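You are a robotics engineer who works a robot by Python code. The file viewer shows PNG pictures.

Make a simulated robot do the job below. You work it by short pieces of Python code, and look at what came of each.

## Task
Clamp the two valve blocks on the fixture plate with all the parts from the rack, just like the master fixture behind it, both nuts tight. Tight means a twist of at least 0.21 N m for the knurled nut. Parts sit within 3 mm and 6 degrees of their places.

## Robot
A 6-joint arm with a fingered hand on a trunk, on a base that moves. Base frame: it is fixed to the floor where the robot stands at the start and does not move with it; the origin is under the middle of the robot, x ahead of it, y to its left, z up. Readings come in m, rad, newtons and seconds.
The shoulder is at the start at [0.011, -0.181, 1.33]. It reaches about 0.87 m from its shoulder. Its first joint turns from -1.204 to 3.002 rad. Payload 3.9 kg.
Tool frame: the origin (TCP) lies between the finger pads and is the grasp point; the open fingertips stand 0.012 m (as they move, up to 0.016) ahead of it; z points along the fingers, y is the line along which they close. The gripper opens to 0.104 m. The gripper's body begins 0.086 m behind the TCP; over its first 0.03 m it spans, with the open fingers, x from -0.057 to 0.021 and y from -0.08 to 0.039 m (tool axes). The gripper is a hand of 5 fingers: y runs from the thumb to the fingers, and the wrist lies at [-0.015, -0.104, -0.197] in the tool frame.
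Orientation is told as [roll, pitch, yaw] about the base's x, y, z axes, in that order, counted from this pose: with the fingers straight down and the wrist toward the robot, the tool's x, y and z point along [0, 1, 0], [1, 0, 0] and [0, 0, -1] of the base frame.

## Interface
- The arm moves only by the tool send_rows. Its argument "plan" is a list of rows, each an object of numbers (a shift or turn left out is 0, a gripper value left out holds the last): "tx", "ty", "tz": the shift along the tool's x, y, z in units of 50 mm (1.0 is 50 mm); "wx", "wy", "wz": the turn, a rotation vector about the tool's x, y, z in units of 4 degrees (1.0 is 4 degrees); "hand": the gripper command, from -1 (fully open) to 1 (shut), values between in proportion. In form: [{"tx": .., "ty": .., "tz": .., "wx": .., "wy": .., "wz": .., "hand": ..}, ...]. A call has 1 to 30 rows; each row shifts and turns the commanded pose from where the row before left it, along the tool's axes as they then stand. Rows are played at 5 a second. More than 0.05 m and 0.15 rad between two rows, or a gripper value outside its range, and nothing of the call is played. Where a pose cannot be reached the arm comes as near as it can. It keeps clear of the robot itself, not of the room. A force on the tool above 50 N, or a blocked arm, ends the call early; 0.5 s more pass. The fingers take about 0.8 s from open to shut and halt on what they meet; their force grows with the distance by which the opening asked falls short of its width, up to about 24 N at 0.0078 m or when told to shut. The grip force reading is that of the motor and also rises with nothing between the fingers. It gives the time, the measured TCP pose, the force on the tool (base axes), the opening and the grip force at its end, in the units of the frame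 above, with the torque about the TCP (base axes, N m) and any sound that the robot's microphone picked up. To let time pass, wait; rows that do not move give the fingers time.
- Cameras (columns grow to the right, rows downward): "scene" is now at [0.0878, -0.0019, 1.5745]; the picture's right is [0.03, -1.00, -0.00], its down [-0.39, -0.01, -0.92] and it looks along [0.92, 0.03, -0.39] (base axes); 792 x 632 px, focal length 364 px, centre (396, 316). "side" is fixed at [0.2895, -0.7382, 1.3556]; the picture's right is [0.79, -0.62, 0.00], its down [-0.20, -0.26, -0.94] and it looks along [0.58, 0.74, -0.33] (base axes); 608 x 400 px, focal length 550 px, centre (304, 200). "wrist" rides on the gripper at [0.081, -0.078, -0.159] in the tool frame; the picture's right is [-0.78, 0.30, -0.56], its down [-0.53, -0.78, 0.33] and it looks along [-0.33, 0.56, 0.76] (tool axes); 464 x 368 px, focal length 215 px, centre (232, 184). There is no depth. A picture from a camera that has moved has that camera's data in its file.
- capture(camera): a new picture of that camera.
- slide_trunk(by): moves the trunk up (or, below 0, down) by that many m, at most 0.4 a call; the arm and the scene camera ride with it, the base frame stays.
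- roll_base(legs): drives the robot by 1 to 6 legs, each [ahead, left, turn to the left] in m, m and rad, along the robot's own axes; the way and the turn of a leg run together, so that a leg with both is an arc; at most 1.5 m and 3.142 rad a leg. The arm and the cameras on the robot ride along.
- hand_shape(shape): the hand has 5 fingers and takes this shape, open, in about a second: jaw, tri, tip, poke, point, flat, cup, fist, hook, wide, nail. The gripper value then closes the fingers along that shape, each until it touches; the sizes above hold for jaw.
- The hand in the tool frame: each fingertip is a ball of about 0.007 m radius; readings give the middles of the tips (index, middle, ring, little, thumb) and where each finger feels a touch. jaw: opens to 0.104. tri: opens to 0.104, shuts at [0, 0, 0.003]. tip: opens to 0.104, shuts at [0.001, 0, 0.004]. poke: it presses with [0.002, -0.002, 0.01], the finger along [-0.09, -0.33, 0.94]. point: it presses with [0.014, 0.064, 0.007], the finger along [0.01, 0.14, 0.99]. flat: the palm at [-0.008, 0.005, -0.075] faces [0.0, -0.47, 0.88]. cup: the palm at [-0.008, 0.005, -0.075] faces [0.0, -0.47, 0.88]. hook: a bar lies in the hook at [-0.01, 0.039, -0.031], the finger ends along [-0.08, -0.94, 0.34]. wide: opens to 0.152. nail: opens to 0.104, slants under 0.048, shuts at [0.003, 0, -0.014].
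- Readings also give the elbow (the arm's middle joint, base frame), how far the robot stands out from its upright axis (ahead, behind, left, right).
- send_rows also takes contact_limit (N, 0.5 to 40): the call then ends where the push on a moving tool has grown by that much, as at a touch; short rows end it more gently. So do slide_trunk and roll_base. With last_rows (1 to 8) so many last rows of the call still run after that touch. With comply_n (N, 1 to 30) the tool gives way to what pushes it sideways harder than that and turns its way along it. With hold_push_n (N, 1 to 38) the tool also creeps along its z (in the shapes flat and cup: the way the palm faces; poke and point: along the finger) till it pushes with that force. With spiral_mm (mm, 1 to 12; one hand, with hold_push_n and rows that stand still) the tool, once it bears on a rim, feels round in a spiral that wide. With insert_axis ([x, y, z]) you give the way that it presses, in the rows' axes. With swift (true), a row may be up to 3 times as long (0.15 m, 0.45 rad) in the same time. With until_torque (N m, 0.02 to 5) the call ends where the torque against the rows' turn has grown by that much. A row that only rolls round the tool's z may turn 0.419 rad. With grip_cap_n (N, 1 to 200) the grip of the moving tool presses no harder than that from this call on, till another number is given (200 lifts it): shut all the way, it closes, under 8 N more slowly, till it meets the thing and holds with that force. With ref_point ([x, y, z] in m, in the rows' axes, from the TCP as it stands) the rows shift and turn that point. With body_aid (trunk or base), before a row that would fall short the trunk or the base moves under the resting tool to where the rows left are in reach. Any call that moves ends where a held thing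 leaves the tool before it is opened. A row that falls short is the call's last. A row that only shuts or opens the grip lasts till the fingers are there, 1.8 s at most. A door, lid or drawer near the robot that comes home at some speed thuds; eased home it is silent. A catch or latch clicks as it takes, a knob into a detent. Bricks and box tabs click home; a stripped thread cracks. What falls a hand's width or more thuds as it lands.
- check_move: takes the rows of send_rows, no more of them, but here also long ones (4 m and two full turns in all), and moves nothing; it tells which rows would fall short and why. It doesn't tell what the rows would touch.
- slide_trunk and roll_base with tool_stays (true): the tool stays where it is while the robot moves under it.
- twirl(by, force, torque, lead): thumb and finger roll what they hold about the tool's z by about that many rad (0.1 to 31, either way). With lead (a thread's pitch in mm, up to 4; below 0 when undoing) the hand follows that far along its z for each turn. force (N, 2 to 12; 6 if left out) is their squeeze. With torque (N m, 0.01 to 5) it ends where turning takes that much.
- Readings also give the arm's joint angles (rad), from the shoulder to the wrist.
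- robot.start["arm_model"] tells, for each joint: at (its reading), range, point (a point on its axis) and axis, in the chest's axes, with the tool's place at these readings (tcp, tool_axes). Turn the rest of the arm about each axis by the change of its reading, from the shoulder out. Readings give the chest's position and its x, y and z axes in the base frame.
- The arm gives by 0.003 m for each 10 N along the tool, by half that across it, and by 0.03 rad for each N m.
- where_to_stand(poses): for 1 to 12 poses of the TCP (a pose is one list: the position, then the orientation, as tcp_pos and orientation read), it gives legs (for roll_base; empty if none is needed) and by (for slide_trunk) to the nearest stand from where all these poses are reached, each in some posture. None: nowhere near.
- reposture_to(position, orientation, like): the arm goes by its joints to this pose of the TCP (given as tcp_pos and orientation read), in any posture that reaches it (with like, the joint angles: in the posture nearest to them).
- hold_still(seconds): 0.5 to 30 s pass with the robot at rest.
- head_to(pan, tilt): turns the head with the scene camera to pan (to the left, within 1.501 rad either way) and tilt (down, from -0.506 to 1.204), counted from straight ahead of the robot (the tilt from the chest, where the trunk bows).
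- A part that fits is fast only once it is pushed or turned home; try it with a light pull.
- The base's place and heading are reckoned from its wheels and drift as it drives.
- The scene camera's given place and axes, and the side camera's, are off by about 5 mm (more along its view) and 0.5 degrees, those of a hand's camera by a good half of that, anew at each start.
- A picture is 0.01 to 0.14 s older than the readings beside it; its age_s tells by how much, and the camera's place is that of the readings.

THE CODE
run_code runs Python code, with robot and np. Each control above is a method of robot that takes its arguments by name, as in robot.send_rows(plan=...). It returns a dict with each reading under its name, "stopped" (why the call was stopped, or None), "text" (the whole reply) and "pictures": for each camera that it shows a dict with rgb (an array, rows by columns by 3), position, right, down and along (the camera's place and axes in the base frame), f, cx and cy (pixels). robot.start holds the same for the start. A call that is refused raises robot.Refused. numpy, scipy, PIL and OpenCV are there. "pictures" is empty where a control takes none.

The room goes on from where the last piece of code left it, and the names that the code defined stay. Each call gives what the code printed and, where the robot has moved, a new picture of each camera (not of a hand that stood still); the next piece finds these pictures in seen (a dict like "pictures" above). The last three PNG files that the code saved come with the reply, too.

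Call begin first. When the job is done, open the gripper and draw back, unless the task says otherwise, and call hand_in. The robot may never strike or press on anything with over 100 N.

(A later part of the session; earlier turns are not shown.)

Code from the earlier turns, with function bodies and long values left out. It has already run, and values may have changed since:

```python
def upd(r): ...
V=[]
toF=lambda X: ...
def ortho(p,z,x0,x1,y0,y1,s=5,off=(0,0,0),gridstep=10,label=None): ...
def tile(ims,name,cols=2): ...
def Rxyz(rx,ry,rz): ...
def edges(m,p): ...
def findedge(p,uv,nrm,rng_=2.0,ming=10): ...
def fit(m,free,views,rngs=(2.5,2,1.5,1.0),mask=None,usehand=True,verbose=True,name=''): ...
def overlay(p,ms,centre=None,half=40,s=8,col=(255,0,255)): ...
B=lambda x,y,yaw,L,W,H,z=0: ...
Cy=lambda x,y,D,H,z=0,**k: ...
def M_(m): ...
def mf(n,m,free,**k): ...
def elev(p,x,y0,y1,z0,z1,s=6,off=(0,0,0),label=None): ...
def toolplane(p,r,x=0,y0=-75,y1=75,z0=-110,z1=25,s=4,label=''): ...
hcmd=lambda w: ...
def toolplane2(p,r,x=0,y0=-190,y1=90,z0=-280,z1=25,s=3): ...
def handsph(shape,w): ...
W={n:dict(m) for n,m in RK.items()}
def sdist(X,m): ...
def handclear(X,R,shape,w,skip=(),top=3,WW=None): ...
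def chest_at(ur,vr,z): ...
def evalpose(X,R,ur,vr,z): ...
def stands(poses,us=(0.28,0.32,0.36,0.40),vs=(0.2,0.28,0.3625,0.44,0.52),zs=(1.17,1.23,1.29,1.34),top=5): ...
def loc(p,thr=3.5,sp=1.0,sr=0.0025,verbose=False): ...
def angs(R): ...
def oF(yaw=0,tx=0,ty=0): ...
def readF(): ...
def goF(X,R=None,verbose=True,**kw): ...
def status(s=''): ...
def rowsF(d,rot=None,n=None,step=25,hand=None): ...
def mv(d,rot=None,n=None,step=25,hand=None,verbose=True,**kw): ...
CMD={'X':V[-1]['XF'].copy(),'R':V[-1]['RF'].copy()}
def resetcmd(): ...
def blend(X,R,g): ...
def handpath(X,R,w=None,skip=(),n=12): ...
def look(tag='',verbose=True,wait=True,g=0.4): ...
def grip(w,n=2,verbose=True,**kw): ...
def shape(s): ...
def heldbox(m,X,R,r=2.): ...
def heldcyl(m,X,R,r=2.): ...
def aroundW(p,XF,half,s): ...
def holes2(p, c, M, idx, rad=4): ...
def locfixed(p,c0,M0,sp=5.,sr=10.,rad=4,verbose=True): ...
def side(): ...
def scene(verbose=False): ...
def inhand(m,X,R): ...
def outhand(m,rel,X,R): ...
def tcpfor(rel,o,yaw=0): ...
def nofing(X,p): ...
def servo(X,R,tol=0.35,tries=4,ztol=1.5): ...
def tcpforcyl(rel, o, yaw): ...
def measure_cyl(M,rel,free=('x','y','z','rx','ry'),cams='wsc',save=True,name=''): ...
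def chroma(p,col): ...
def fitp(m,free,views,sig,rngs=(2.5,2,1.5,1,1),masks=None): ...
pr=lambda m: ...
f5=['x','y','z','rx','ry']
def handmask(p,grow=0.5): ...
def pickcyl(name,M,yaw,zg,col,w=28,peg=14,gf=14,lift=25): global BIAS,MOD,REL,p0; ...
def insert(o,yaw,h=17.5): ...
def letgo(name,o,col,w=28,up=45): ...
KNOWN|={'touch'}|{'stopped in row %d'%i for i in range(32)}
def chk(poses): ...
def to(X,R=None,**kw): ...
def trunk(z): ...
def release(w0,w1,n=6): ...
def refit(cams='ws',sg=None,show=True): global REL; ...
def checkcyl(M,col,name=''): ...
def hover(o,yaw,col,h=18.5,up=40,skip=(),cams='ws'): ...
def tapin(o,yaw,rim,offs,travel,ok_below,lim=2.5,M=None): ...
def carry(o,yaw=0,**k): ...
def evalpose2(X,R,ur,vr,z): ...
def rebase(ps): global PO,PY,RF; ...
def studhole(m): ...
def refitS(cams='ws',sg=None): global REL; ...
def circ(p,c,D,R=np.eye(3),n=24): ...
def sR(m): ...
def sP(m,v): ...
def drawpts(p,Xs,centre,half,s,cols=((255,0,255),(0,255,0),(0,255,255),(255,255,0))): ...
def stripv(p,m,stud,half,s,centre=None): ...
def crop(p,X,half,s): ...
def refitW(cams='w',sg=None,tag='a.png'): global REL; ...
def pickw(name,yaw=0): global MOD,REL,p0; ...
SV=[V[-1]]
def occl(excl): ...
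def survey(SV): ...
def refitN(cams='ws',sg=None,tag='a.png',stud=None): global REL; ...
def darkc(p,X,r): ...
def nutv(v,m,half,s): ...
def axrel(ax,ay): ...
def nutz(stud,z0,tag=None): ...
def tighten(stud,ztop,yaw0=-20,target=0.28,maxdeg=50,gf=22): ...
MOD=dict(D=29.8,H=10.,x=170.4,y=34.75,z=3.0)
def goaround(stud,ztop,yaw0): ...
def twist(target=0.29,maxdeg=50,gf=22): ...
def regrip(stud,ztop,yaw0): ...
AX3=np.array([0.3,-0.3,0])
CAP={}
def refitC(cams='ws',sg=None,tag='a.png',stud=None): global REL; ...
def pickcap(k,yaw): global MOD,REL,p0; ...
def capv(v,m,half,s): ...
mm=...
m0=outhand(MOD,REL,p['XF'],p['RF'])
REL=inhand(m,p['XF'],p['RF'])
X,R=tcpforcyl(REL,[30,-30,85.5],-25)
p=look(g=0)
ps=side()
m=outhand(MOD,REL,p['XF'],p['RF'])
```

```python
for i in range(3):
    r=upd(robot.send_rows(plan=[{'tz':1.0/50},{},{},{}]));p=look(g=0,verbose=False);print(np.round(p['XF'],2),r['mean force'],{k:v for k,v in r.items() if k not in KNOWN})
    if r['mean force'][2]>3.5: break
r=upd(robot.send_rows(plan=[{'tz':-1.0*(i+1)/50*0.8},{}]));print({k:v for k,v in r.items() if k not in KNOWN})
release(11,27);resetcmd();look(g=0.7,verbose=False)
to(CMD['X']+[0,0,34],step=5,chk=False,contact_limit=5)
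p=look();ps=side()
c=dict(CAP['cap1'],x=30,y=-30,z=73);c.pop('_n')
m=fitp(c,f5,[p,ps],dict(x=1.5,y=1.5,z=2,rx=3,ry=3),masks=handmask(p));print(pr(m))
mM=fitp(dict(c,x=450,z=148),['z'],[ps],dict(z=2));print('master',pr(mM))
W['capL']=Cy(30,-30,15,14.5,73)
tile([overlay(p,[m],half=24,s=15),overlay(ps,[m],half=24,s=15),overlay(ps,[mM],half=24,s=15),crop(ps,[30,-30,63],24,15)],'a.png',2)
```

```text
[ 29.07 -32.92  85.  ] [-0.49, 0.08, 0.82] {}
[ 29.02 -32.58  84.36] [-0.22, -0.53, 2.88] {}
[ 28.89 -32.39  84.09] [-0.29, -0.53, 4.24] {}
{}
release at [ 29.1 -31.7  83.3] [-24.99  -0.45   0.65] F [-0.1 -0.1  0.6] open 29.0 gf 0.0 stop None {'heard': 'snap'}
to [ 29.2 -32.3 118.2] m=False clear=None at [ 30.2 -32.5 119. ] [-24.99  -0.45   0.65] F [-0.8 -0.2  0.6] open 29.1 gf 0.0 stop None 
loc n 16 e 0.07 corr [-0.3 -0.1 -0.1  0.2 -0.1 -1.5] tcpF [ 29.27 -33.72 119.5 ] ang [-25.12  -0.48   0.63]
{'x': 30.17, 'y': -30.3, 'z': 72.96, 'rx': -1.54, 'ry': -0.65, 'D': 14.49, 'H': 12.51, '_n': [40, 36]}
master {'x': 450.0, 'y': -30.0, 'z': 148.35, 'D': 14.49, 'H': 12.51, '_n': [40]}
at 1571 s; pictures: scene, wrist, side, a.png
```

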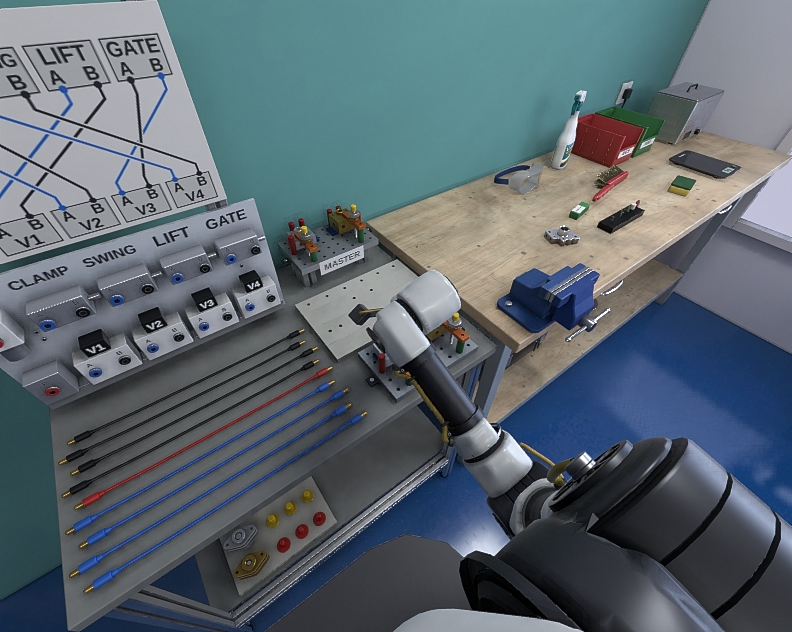

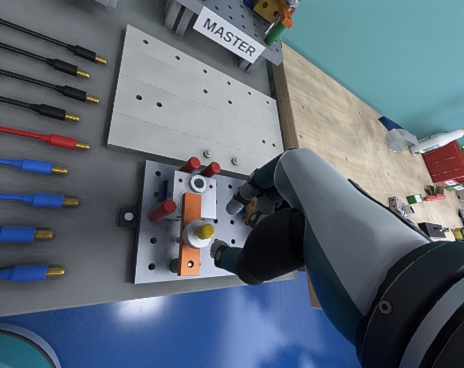

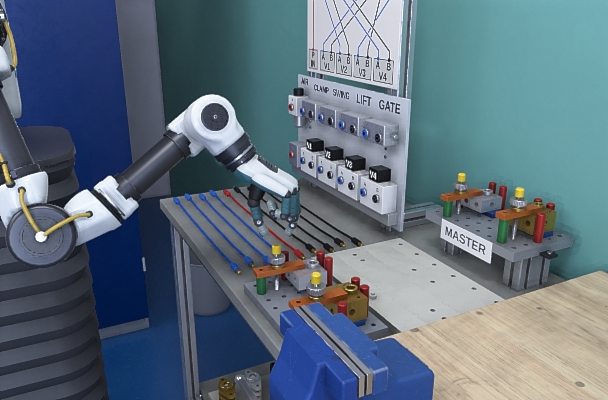

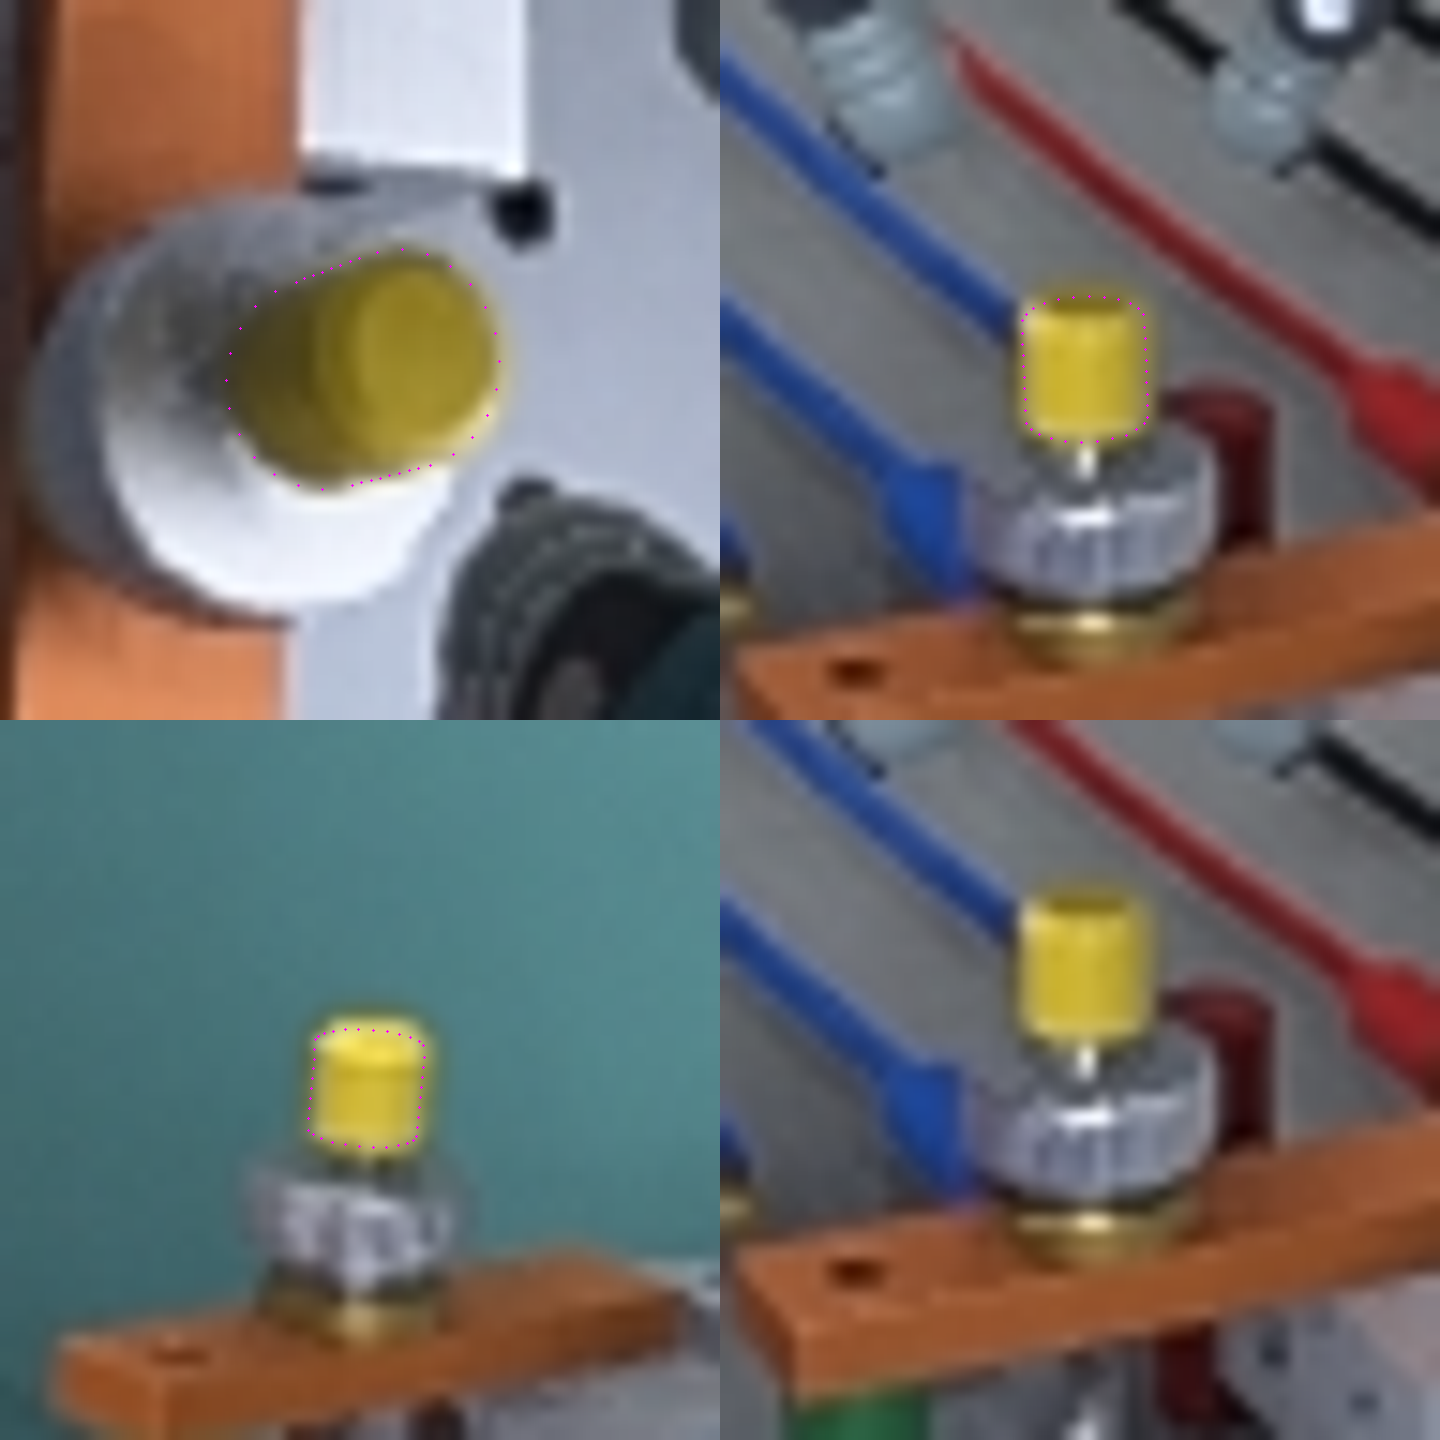

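```python
SV2=[]
to([30,-50,140],oF(-45),step=15,verbose=False)
for X,yaw in [((0,-80,135),-85),((40,-150,140),-88),((90,-215,140),-60),((20,-170,140),-25),((130,-150,135),-30),((120,-60,130),-45),((170,-100,125),0),((150,-10,125),0),((260,-110,190),0),((300,-60,230),-10)]:
    try:
        to(X,oF(yaw),step=15,verbose=False);SV2.append(look())
    except Exception as e: print(X,yaw,str(e)[:200])
tile([v['rgb'] for v in SV2],'a.png',3)
S2=survey([v for v in SV2 if v['n']>=6][:8])
for k,z in (('padL',0),('padR',0)):
    m=fitp(W[k],['x','y','z','yaw'],SV2[:8],dict(x=2,y=2,z=1,yaw=2),masks=occl([k]),rngs=(2.5,1.5,1));print(k,pr(m))
for k,H in (('gL',36),('gR',48)):
    m=fitp(Cy(W[k]['x'],W[k]['y'],17.1,H,0,silonly=1),f5,SV2[:8],dict(x=2,y=2,z=1,rx=2,ry=2),masks=occl([k]),rngs=(2.5,1.5,1));print(k,pr(m))
for k,z in (('nutL',56.8),('nutR',68.8)):
    m=fitp(Cy(W[k]['x'],W[k]['y'],29.8,10,z),f5,SV2[:8],dict(x=2,y=2,z=1,rx=2,ry=2),masks=occl([k]),rngs=(2.5,1.5,1));print(k,pr(m))
    mM=fitp(Cy(450,W[k]['y'],29.8,10,z+75),['z'],[ps]+SV2[-4:],dict(z=3),rngs=(2.5,1.5,1));print(' master',round(mM['z']-75,2))
```

```text
loc n 11 e 0.03 corr [-0.6  0.4  0.6  1.5 -0.6 -1.5] tcpF [ -0.3  -80.42 135.58] ang [-84.81   0.14   0.15]
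loc n 11 e 0.04 corr [-1.  -1.9  0.4  3.5  0.4 -2.3] tcpF [  40.97 -150.45  140.29] ang [-87.91   0.36   0.13]
loc n 10 e 0.05 corr [-0.2 -1.2 -0.6  3.4  0.4 -0.8] tcpF [  89.63 -214.59  141.67] ang [-60.07  -0.1    0.14]
loc n 21 e 0.05 corr [ 1.   0.6  1.1  0.2 -0.5 -2.2] tcpF [  18.65 -170.47  140.1 ] ang [-25.14  -0.16  -0.25]
loc n 27 e 0.06 corr [ 0.4 -0.2  0.7 -1.   2.1 -1.7] tcpF [ 131.54 -149.94  134.82] ang [-29.93  -0.12   0.44]
loc n 23 e 0.06 corr [-0.5  0.2  0.7 -1.7  0.1 -2.1] tcpF [120.15 -59.86 129.17] ang [-45.04  -0.04  -0.08]
loc n 20 e 0.08 corr [-0.7  0.4  1.2 -2.4  1.5 -2.3] tcpF [ 171.12 -100.04  125.09] ang [-0.09 -0.22  0.03]
loc n 11 e 0.09 corr [-0.3  0.4  1.7  0.7 -0.1 -0.3] tcpF [150.46  -9.18 124.04] ang [ 0.02 -0.05 -0.09]
loc n 23 e 0.06 corr [-0.1  0.1  0.6 -0.4  0.  -2.8] tcpF [ 260.73 -108.59  190.65] ang [-0.06 -0.04  0.08]
loc n 21 e 0.05 corr [ 0.9 -0.2 -0.1 -1.3  0.4 -2.7] tcpF [300.11 -59.79 229.34] ang [-9.83  0.22  0.17]
alu {'x': 83.92, 'y': -40.28, 'z': 10.38, 'yaw': -1.71, 'H': 26.0, '_n': [55, 71, 32, 61, 36, 67, 35, 52]}
brass {'x': 84.44, 'y': -171.85, 'z': 10.02, 'yaw': -1.42, 'H': 38.0, '_n': [62, 68, 73, 74, 45, 17, 48, 54]}
strapL {'x': 35.11, 'y': -30.9, 'z': 35.71, 'yaw': -92.2, 'rx': 0.19, 'ry': -0.24, 'H': 10.0, '_n': [56, 66, 79, 47, 60, 47, 34]}
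strapR {'x': 34.38, 'y': -180.13, 'z': 47.3, 'yaw': -90.6, 'rx': -1.17, 'ry': -0.48, 'H': 10.0, '_n': [59, 51, 68, 79, 49, 30, 32, 21]}
pin0 {'x': 119.76, 'y': -30.58, 'z': 55.64, 'D': 14.2, 'H': 0.1, '_n': [23, 22, 22, 22, 22, 24, 24]}
pin1 {'x': 120.43, 'y': -60.7, 'z': 54.53, 'D': 14.2, 'H': 0.1, '_n': [22, 21, 13, 22, 22, 23, 23, 24]}
pin2 {'x': 60.79, 'y': -0.45, 'z': 53.66, 'D': 14.2, 'H': 0.1, '_n': [22, 11, 7, 19, 16, 20]}
pin3 {'x': 120.94, 'y': -151.08, 'z': 55.02, 'D': 14.2, 'H': 0.1, '_n': [24, 22, 22, 21, 24, 21, 22, 23]}
pin4 {'x': 119.55, 'y': -180.72, 'z': 55.08, 'D': 14.2, 'H': 0.1, '_n': [24, 24, 22, 22, 7, 23, 23]}
pin5 {'x': 59.19, 'y': -209.97, 'z': 56.23, 'D': 14.2, 'H': 0.1, '_n': [24, 23, 24, 24, 23]}
padL {'x': 89.71, 'y': -45.2, 'z': 0.16, 'yaw': -0.82, 'H': 10.0, '_n': [52, 25, 37, 26, 12, 32, 19, 38]}
padR {'x': 89.85, 'y': -165.57, 'z': -0.21, 'yaw': 1.01, 'H': 10.0, '_n': [42, 44, 41, 34, 44, 13, 42, 43]}
gL {'x': -0.53, 'y': -29.37, 'z': 0.14, 'rx': 0.8, 'ry': 0.34, 'D': 17.1, 'H': 36.0, '_n': [4, 11]}
gR {'x': -0.22, 'y': -179.46, 'z': 0.58, 'rx': -0.01, 'ry': 0.04, 'D': 17.1, 'H': 48.0, '_n': [23, 14, 14, 19, 20, 24]}
nutL {'x': 30.17, 'y': -30.1, 'z': 56.37, 'rx': 2.26, 'ry': -2.68, 'D': 29.8, 'H': 10.0, '_n': [46, 26, 49, 42, 9, 16]}
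 master 57.79
nutR {'x': 29.67, 'y': -180.73, 'z': 68.36, 'rx': 0.98, 'ry': -0.2, 'D': 29.8, 'H': 10.0, '_n': [43, 46, 46, 46, 45, 22]}
 master 69.95
at 1599 s; pictures: scene, wrist, side, a.png
```

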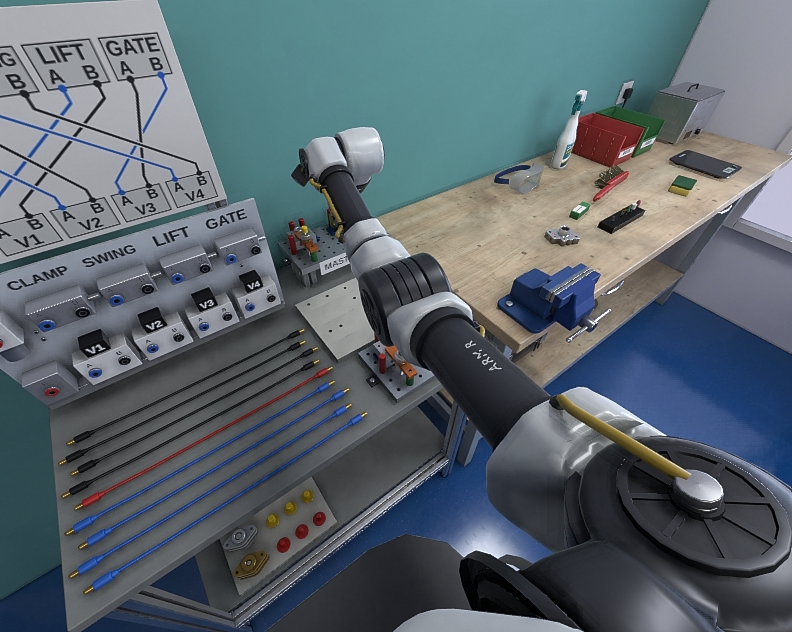

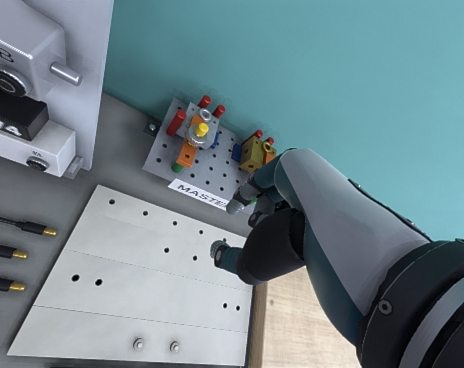

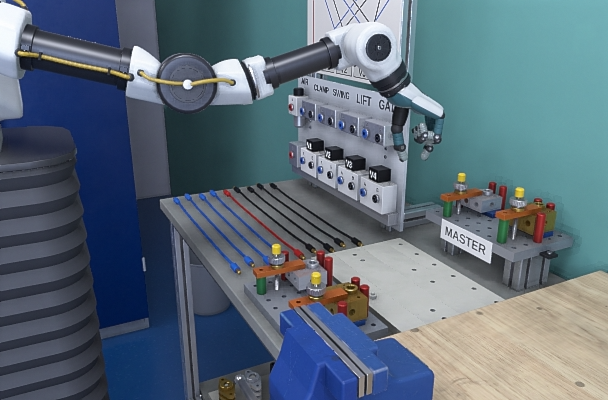

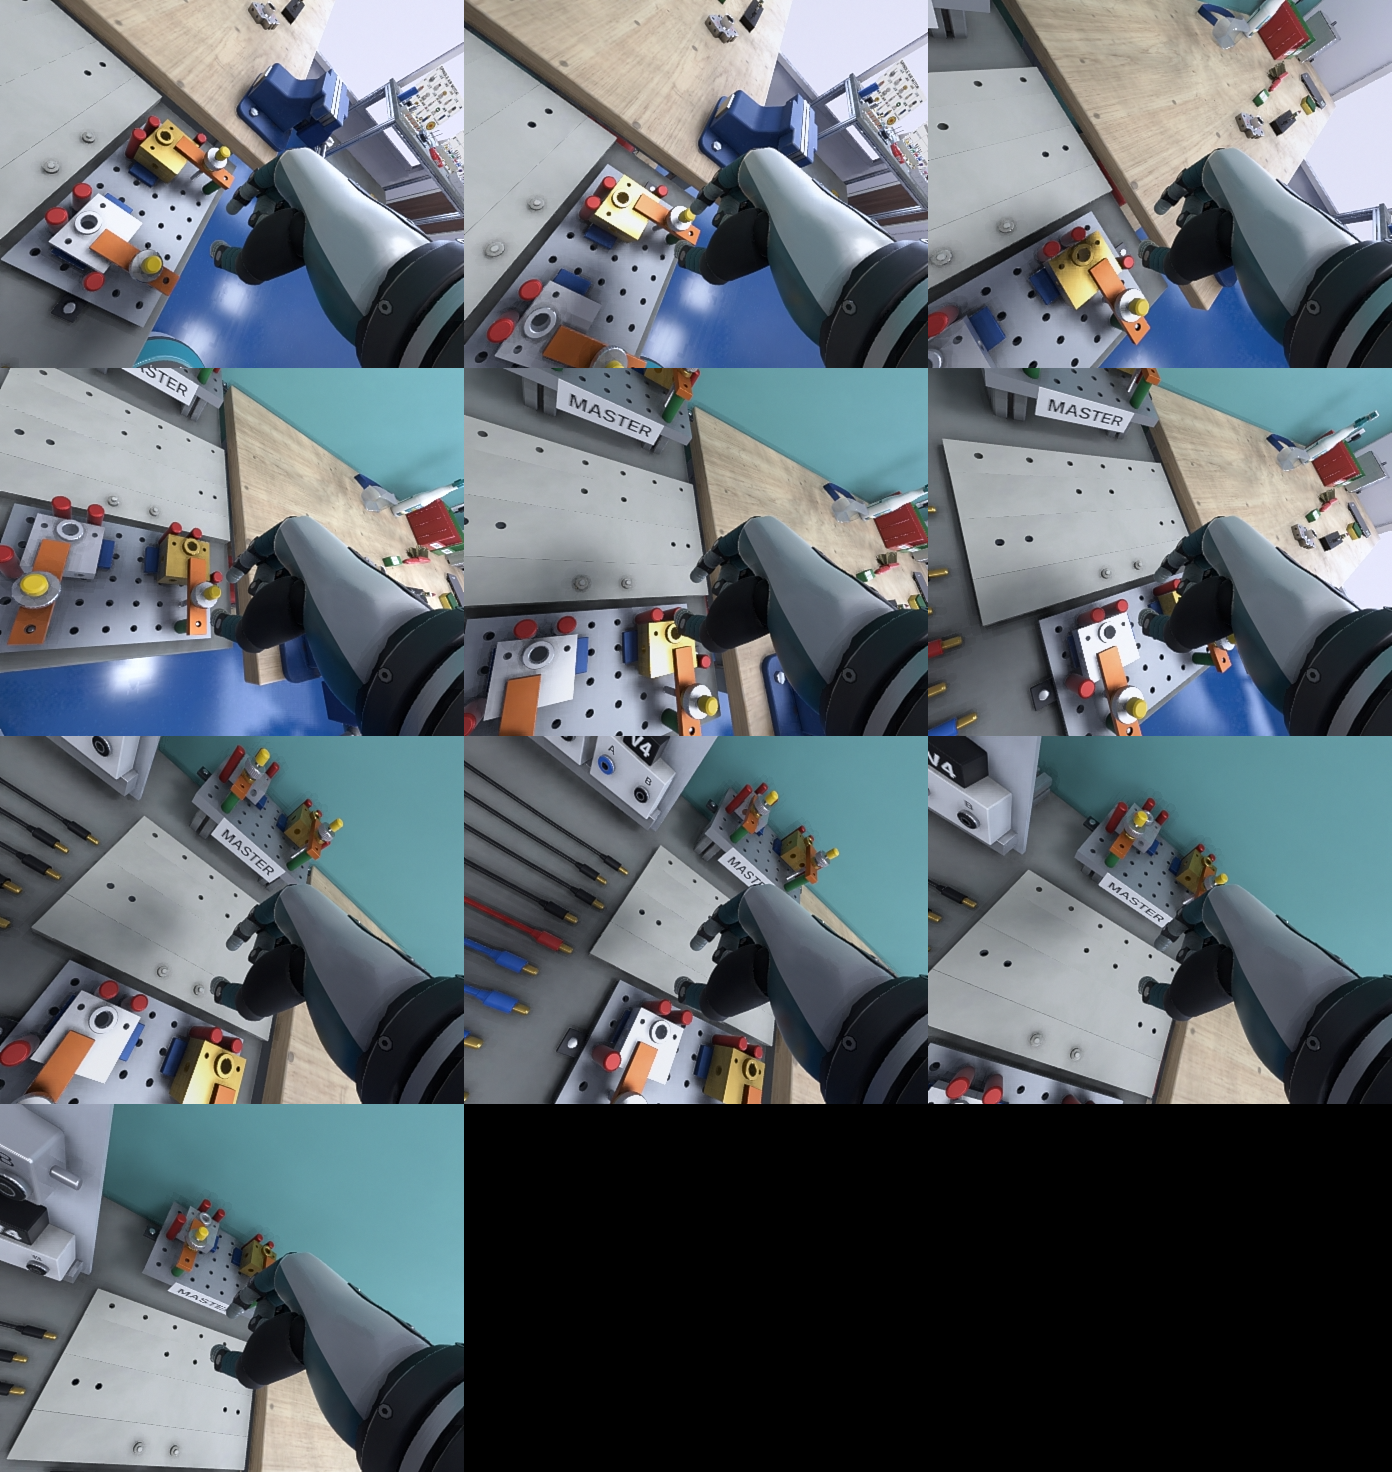

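```python
for k in ['alu','brass']:
    m=S2[k]
    for it in range(2): m=fitp(m,['x','y','z','yaw'],SV2[:8],dict(x=3,y=3,z=1,yaw=3),masks=occl([k,k+'B']),rngs=(2,1.5,1))
    S2[k]=m;print(k,pr(m))
    for v in SV2[:8]:
        mm=fitp(m,['x','y','yaw'],[v],dict(x=3,y=3,yaw=3),masks=occl([k,k+'B']),rngs=(1.5,1));print('   ',np.round([mm['x'],mm['y'],mm['yaw']],2),mm['_n'])
tile([ortho(SV2[3],36,40,135,-85,15,s=7,label='after'),ortho(SV2[5],36,40,135,-85,15,s=7,label='after'),ortho(SV[5],36,40,135,-85,15,s=7,label='before'),ortho(SV2[-1],36,40,135,-85,15,s=7,off=(420,0,75),label='master')],'a.png',2)
```

```text
alu {'x': 83.91, 'y': -40.28, 'z': 10.38, 'yaw': -1.72, 'H': 26.0, '_n': [55, 70, 32, 61, 36, 67, 35, 52]}
    [ 83.85 -40.56  -1.85] [65]
    [ 83.82 -40.5   -1.61] [52]
    [ 84.17 -40.28  -1.74] [31]
    [ 83.68 -40.28  -1.72] [60]
    [ 84.05 -40.13  -1.75] [36]
    [ 84.18 -39.98  -2.04] [67]
    [ 84.04 -39.92  -1.85] [35]
    [ 83.78 -40.24  -1.55] [51]
brass {'x': 84.44, 'y': -171.85, 'z': 10.02, 'yaw': -1.43, 'H': 38.0, '_n': [62, 68, 73, 74, 45, 17, 48, 54]}
    [  84.24 -171.73   -1.41] [64]
    [  84.45 -172.01   -2.19] [70]
    [  84.28 -171.9    -1.23] [75]
    [  84.23 -171.77   -1.31] [73]
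    [  84.45 -171.85   -1.83] [44]
    [  85.33 -171.52   -1.4 ] [16]
    [  84.6  -171.77   -1.34] [48]
    [  84.62 -171.69   -1.13] [53]
at 1599 s; pictures: a.png
```

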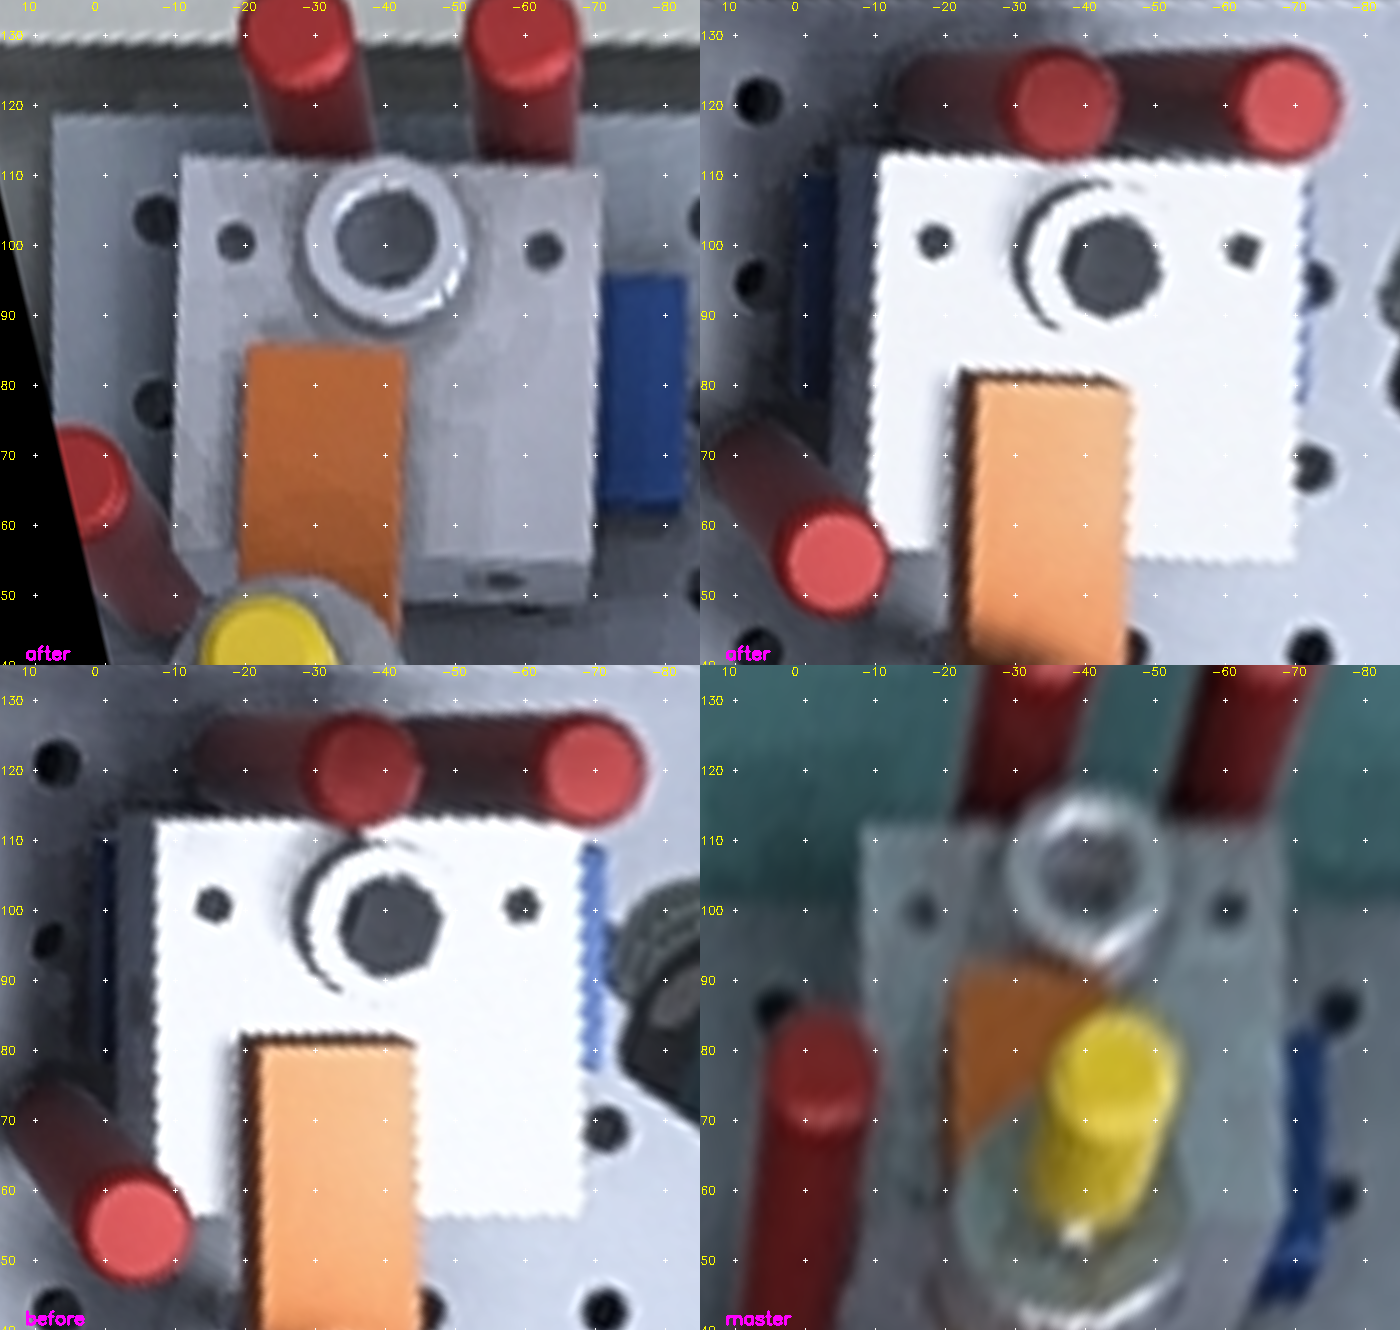

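```python
i0=[i for i,v in enumerate(V) if v is SV[-1]][0]
print(len(V),i0,[k for k in V[-1].keys()])
def occl0(excl):
    keys=[k for k in W if k not in excl and k not in('plate','rack','bench','master','panel','vice','mL','mR','mtop')]
    def mask(X,pp):
        c=toF(pp['c']);ok=np.ones(len(X),bool);d=c-X;d/=np.linalg.norm(d,axis=1)[:,None]
        for t in np.arange(1.5,80,3):
            for k in keys: ok&=sdist(X+d*t,W[k])>0.3
        return ok&handmask(pp,2.5)(X,pp)
    return mask
last=None
for i in range(i0,len(V)):
    v=V[i]
    if np.hypot(v['XF'][0]-30,v['XF'][1]+30)>12: continue
    key=(round(v['XF'][2]/3),round(angs(v['RF'])[0]/5))
    if key==last: continue
    last=key
    a=fitp(dict(S2['alu'],y=-39,yaw=-0.8),['x','y','yaw'],[v],dict(x=3,y=3,yaw=3),masks=occl0(['alu','aluB']),rngs=(3,2,1.5,1))
    s=fitp(dict(S2['strapL'],y=-30.6,yaw=-91),['x','y','yaw'],[v],dict(x=3,y=3,yaw=3),masks=occl0(['strapL']),rngs=(3,2,1.5,1))
    print(i,np.round(v['XF'],1),round(angs(v['RF'])[0]),'alu',np.round([a['x'],a['y'],a['yaw']],2),a['_n'],'strap',np.round([s['x'],s['y'],s['yaw']],2),s['_n'])
```

```text
461 322 ['position', 'right', 'down', 'along', 'f', 'cx', 'cy', 'age_s', 'rgb', 'tag', 'tcp', 'R', 'q', 'tips', 'chest', 'cax', 'holes', 'c', 'M', 'n', 'corr', 'RF', 'XF', 'fl']
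369 [ 29.4 -31.2 115.1] -25 alu [ 84.69 -37.57   0.2 ] [49] strap [ 35.72 -30.68 -89.64] [63]
370 [ 30.9 -31.1  99.9] -25 alu [ 84.58 -37.79   0.19] [44] strap [ 35.72 -30.92 -89.86] [62]
374 [ 30.7 -30.2  84.9] -25 alu [ 84.52 -37.36   0.41] [38] strap [ 35.55 -30.58 -89.77] [61]
375 [ 30.1 -30.9  70.3] -25 alu [ 84.48 -37.31   0.26] [35] strap [ 35.64 -30.52 -89.83] [62]
377 [ 31.1 -29.9  70.1] -20 alu [ 84.4  -37.4    0.03] [34] strap [ 35.55 -30.51 -89.94] [81]
380 [ 28.9 -31.5  66.1] -70 alu [ 84.18 -37.55   0.22] [51] strap [ 35.21 -30.53 -89.45] [33]
381 [ 30.6 -30.5 112.5] -85 alu [ 84.75 -37.59   0.18] [48] strap [ 35.74 -28.71 -92.33] [68]
382 [ 31.  -30.  109.8] -20 alu [ 84.43 -37.69   0.08] [55] strap [ 35.36 -30.55 -89.93] [82]
383 [ 30.7 -30.3 108.2] -20 alu [ 84.15 -37.74   0.25] [52] strap [ 35.27 -30.61 -90.02] [82]
385 [ 29.9 -29.1  65.6] -20 alu [ 84.35 -37.49   0.24] [32] strap [ 35.54 -30.22 -90.49] [68]
387 [ 30.1 -30.6  64.5] -70 alu [ 83.58 -39.5   -1.33] [50] strap [ 34.71 -30.83 -91.68] [36]
389 [ 29.1 -30.4  65.2] -20 alu [ 83.82 -39.63  -1.46] [29] strap [ 35.06 -30.82 -92.22] [67]
392 [ 30.  -30.   64.3] -43 alu [ 83.76 -40.12  -1.29] [46] strap [ 34.86 -31.5  -91.09] [46]
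435 [ 28.6 -33.1 112.2] -25 alu [ 83.89 -39.88  -2.01] [63] strap [ 35.25 -31.06 -92.49] [62]
436 [ 28.6 -32.3  97.9] -25 alu [ 83.95 -40.12  -2.01] [54] strap [ 35.26 -31.35 -92.47] [62]
445 [ 29.  -32.8  85.3] -25 alu [ 83.64 -39.72  -2.16] [49] strap [ 34.98 -30.9  -92.49] [61]
450 [ 29.3 -33.7 119.5] -25 alu [ 83.85 -40.03  -2.17] [62] strap [ 35.01 -31.18 -92.4 ] [62]
at 1599 s; pictures: none, as the robot has not moved
```

```python
W['alu'].update(x=83.9,y=-40.25,yaw=-1.7);W['strapL'].update(x=35.1,y=-31,yaw=-92.3)
to([220,-70,170],oF(-25),step=20,verbose=False)
to([110,-50,140],oF(-45),step=15,verbose=False)
shape('tri');resetcmd()
to([30,-30,125],oF(-70),step=15,w=42)
print(chk([((30,-30,66),oF(-70)),((30,-30,66),oF(-40)),((30,-30,66),oF(-10))])['text'][:120])
for yaw in (-70,-40,-10): print(handclear(np.array([30,-30,65.6]),oF(yaw),'tri',24,skip=('nutL',),top=3))
p=goaround((30,-30),66.8,-70)
```

```text
to [ 30. -30. 125.] m=0.19 clear=(32.3, 'capL', 'thumb') at [ 29.1 -30.1 123.4] [-69.8   -0.31   0.19] F [-0.2  0.9  0.1] open 40.6 gf 0.1 stop None 
every row is in reach
fingertips at the last pose, as now bent (base frame): [[0.828, -0.004, 0.929], [0.821, -0.021, 0.
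[(6.3, 'washL', 'thumb'), (6.5, 'capL', 'thumb'), (8.6, 'studL', 'thumb')]
[(6.3, 'washL', 'thumb'), (6.5, 'capL', 'thumb'), (8.6, 'studL', 'thumb')]
[(6.3, 'washL', 'thumb'), (6.5, 'capL', 'thumb'), (8.6, 'studL', 'thumb')]
[(5.7, 'nutL', 'thumb'), (12.4, 'washL', 'thumb'), (13.1, 'strapL', 'index'), (14.7, 'capL', 'thumb')]
servo 1 err [-0.57  0.29 -0.32] n 12 cmd-X [-0.09 -0.03 -0.06]
to [ 29.8 -30.4  65.6] m=False clear=None at [ 30.  -30.7  65.1] [-69.8   -0.23   0.28] F [-1.  -0.5 -0.8] open 42.1 gf 0.1 stop None 
code22:22: RuntimeWarning: invalid value encountered in scalar divide
  cx,cy=(w*xx).sum()/w.sum(),(w*yy).sum()/w.sum()
servo 2 err [-0.01 -0.03 -0.34] n 6 cmd-X [ 0.09  0.01 -0.09]
at 1613 s; pictures: scene, wrist, side
```

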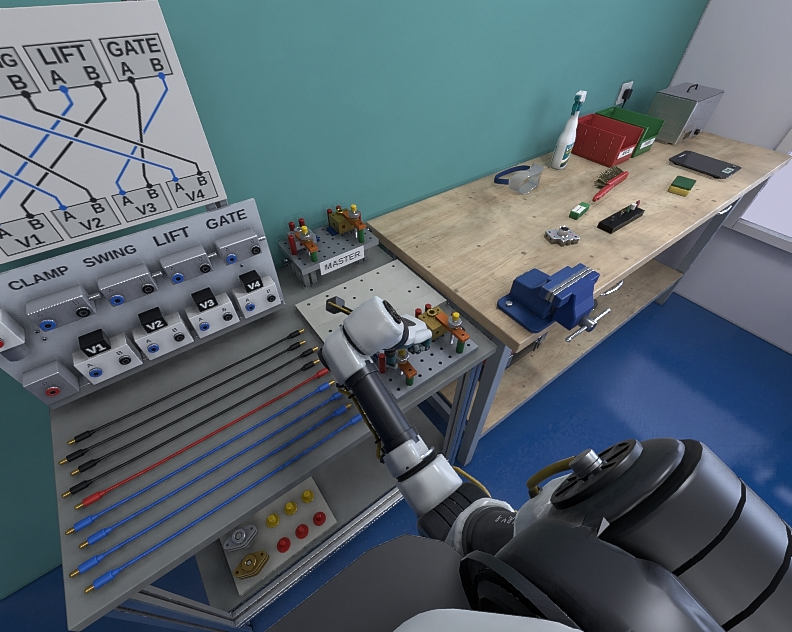

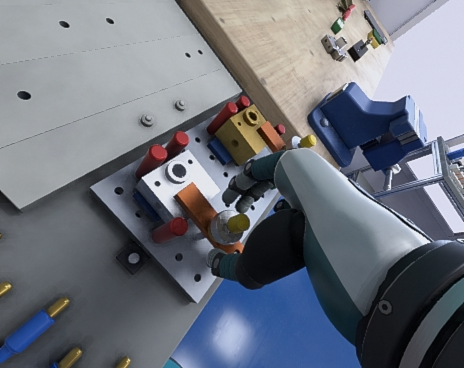

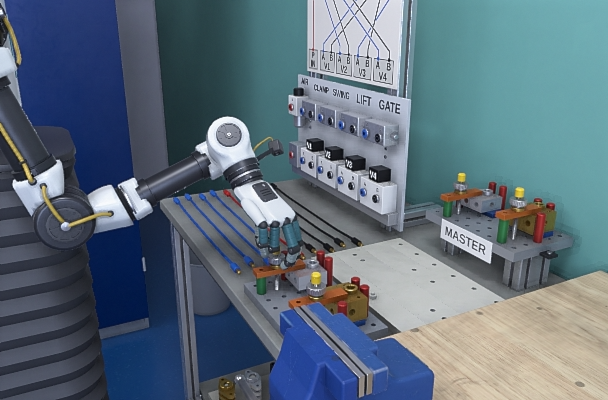

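```python
CUR=dict(alu=dict(S2['alu']),strap=dict(S2['strapL']))
def posL(v=None):
    v=v or look(g=0,verbose=False)
    a=fitp(CUR['alu'],['x','y','yaw'],[v],dict(x=3,y=3,yaw=3),masks=occl0(['alu','aluB']),rngs=(2.5,2,1.5,1))
    s=fitp(CUR['strap'],['x','y','yaw'],[v],dict(x=3,y=3,yaw=3),masks=occl0(['strapL']),rngs=(2.5,2,1.5,1))
    CUR['alu']=a;CUR['strap']=s
    return 'alu %s strap %s n %d'%(np.round([a['x'],a['y'],a['yaw']],1),np.round([s['x'],s['y'],s['yaw']],1),v['n'])
def stroke(steps,gf=22,stop=None,meas=True,rate=3.):
    r=grip(0,n=6,grip_cap_n=gf,verbose=False);print('grip',r['opening'],r['grasp_force'],r['moment']);a=0
    for d in steps:
        n=int(np.ceil(abs(d)/rate));a+=d
        r=upd(robot.send_rows(plan=[{'wz':d/4/n}]*n+[{}]*2));q=upd(robot.hold_still(seconds=0.5))
        mz=(r['moment'][2]+q['moment'][2])/2
        s=posL(look(g=0,verbose=False,wait=False)) if meas else ''
        print(a,'yaw %.1f Mz %.3f'%(angs(readF()[1])[0],mz),'F',q['mean force'],s,{k:v for z in (r,q) for k,v in z.items() if k not in KNOWN} or '')
        if r['stopped'] or np.linalg.norm(q['mean force'])>10 or abs(mz)>0.42: break
        if stop and stop(mz): break
    release(23,42);resetcmd();look(g=0.7,verbose=False);return mz
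mz=stroke([-10]*6);print(posL())
```

```text
grip 0.0217 15.5 [-0.04, -0.01, 0.04]
-10 yaw -60.4 Mz -0.145 F [-2.37, 0.35, -0.11] alu [ 83.7 -39.9  -1.5] strap [ 34.9 -31.4 -91.4] n 10 
-20 yaw -50.5 Mz -0.190 F [-2.86, -1.95, -0.14] alu [ 83.7 -39.7  -1.4] strap [ 35.  -31.3 -91.1] n 11 
-30 yaw -40.5 Mz -0.155 F [-3.13, -0.49, 0.16] alu [ 83.9 -39.7  -1.2] strap [ 35.  -31.1 -91.6] n 13 
-40 yaw -30.1 Mz -0.130 F [-2.53, 1.02, -0.18] alu [ 83.7 -39.6  -1.3] strap [ 34.8 -30.9 -91.7] n 12 
-50 yaw -20.2 Mz -0.110 F [-2.69, -1.01, 0.59] alu [ 83.8 -39.5  -1.5] strap [ 35.  -31.  -91.8] n 10 
-60 yaw -10.4 Mz -0.140 F [-3.35, -1.89, 1.9] alu [ 83.7 -39.5  -1.5] strap [ 35.3 -31.1 -91.4] n 8 
release at [ 30.  -29.2  64.7] [-9.93 -0.18  0.32] F [-0.2 -0.4  0.3] open 38.3 gf 0.0 stop None 
alu [ 83.4 -39.2  -2. ] strap [ 35.2 -30.9 -91.4] n 10
at 1632 s; pictures: scene, wrist, side
```

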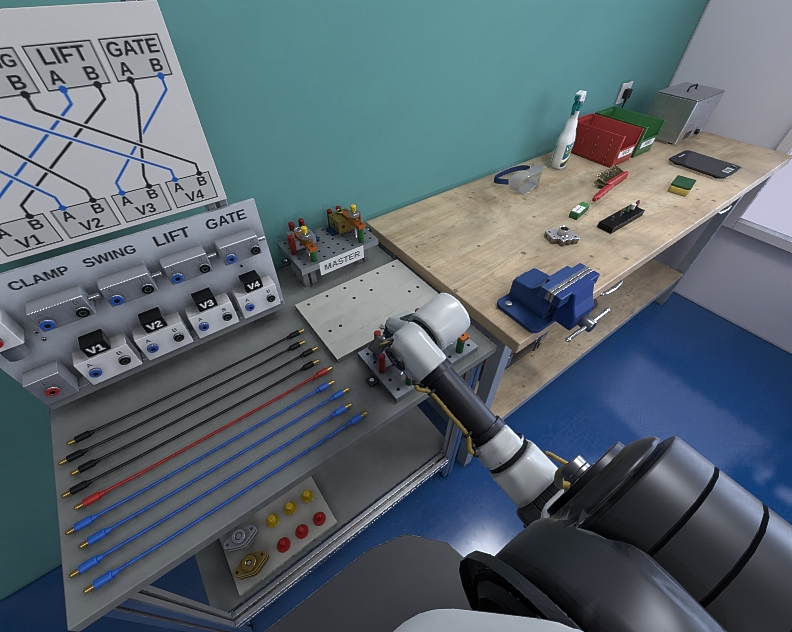

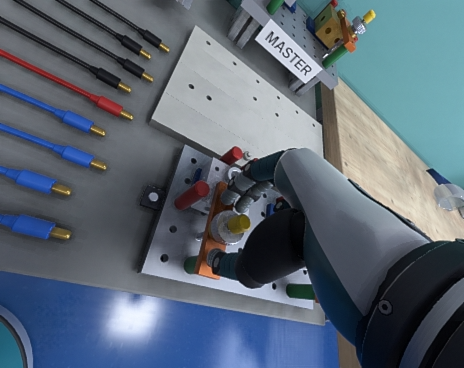

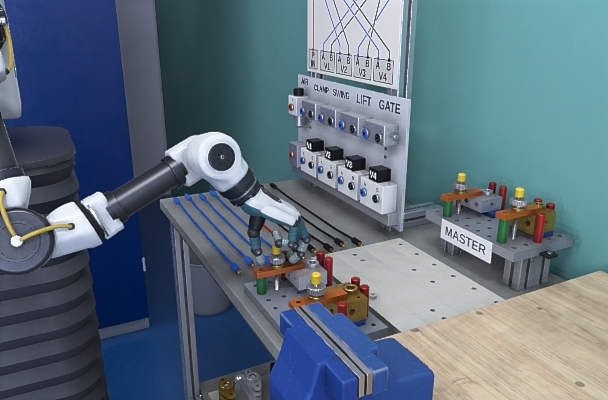

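```python
def backto(yaw,ztop=66.9,stud=(30,-30)):
    R=oF(yaw);X=np.array([stud[0],stud[1],ztop-1.2])-R@AX3
    to(X,R,chk=False,contact_limit=5,verbose=False);return servo(X,R,tol=0.45)
backto(-72);mz=stroke([-15]*4)
backto(-72,67.1);mz=stroke([-20]*3,gf=12)
print(posL());z=nutz((30,-30),57.3,'a.png')
```

```text
servo 1 err [-0.18 -0.14 -0.03] n 7 cmd-X [0.2  0.08 0.02]
grip 0.0178 22.4 [-0.03, 0.03, -0.02]
-15 yaw -57.1 Mz -0.075 F [-0.71, -0.46, -0.63] alu [ 84.  -39.3  -1.3] strap [ 35.3 -31.3 -90.9] n 10 
-30 yaw -42.3 Mz -0.060 F [-0.74, -0.28, -0.09] alu [ 83.9 -39.3  -1.4] strap [ 35.2 -31.2 -91.1] n 13 
-45 yaw -27.1 Mz -0.090 F [0.66, 2.11, -2.14] alu [ 84.  -39.2  -1.6] strap [ 35.2 -31.1 -91.3] n 12 
-60 yaw -12.4 Mz -0.010 F [0.58, 2.03, -0.18] alu [ 83.7 -39.1  -1.7] strap [ 35.2 -31.  -91.1] n 10 
release at [ 30.7 -30.   67.3] [-12.16  -0.03   0.12] F [ 0.1  0.3 -0.4] open 39.4 gf 0.0 stop None 
servo 1 err [-0.08 -0.28 -0.37] n 7 cmd-X [ 0.01 -0.2  -0.01]
grip 0.0193 12.0 [0.0, -0.01, -0.03]
-20 yaw -52.1 Mz -0.035 F [1.83, -0.94, 0.09] alu [ 84.  -39.1  -1.3] strap [ 35.1 -31.2 -90.6] n 11 
-40 yaw -31.9 Mz -0.030 F [1.71, 0.39, 2.55] alu [ 83.9 -39.1  -1.4] strap [ 35.3 -31.2 -91.3] n 12 
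-60 yaw -12.2 Mz -0.015 F [4.23, -0.65, 0.43] alu [ 83.7 -39.3  -1.6] strap [ 35.4 -31.  -91.2] n 10 
release at [ 28.2 -29.4  66.2] [-12.16  -0.24   0.23] F [ 0.8 -0.1  0.2] open 40.2 gf 0.1 stop None 
alu [ 83.9 -39.2  -1.5] strap [ 35.3 -31.2 -90.7] n 9
nut top: wrist 67.35 side 67.51 [46] [52]
at 1669 s; pictures: scene, wrist, side, a.png
```

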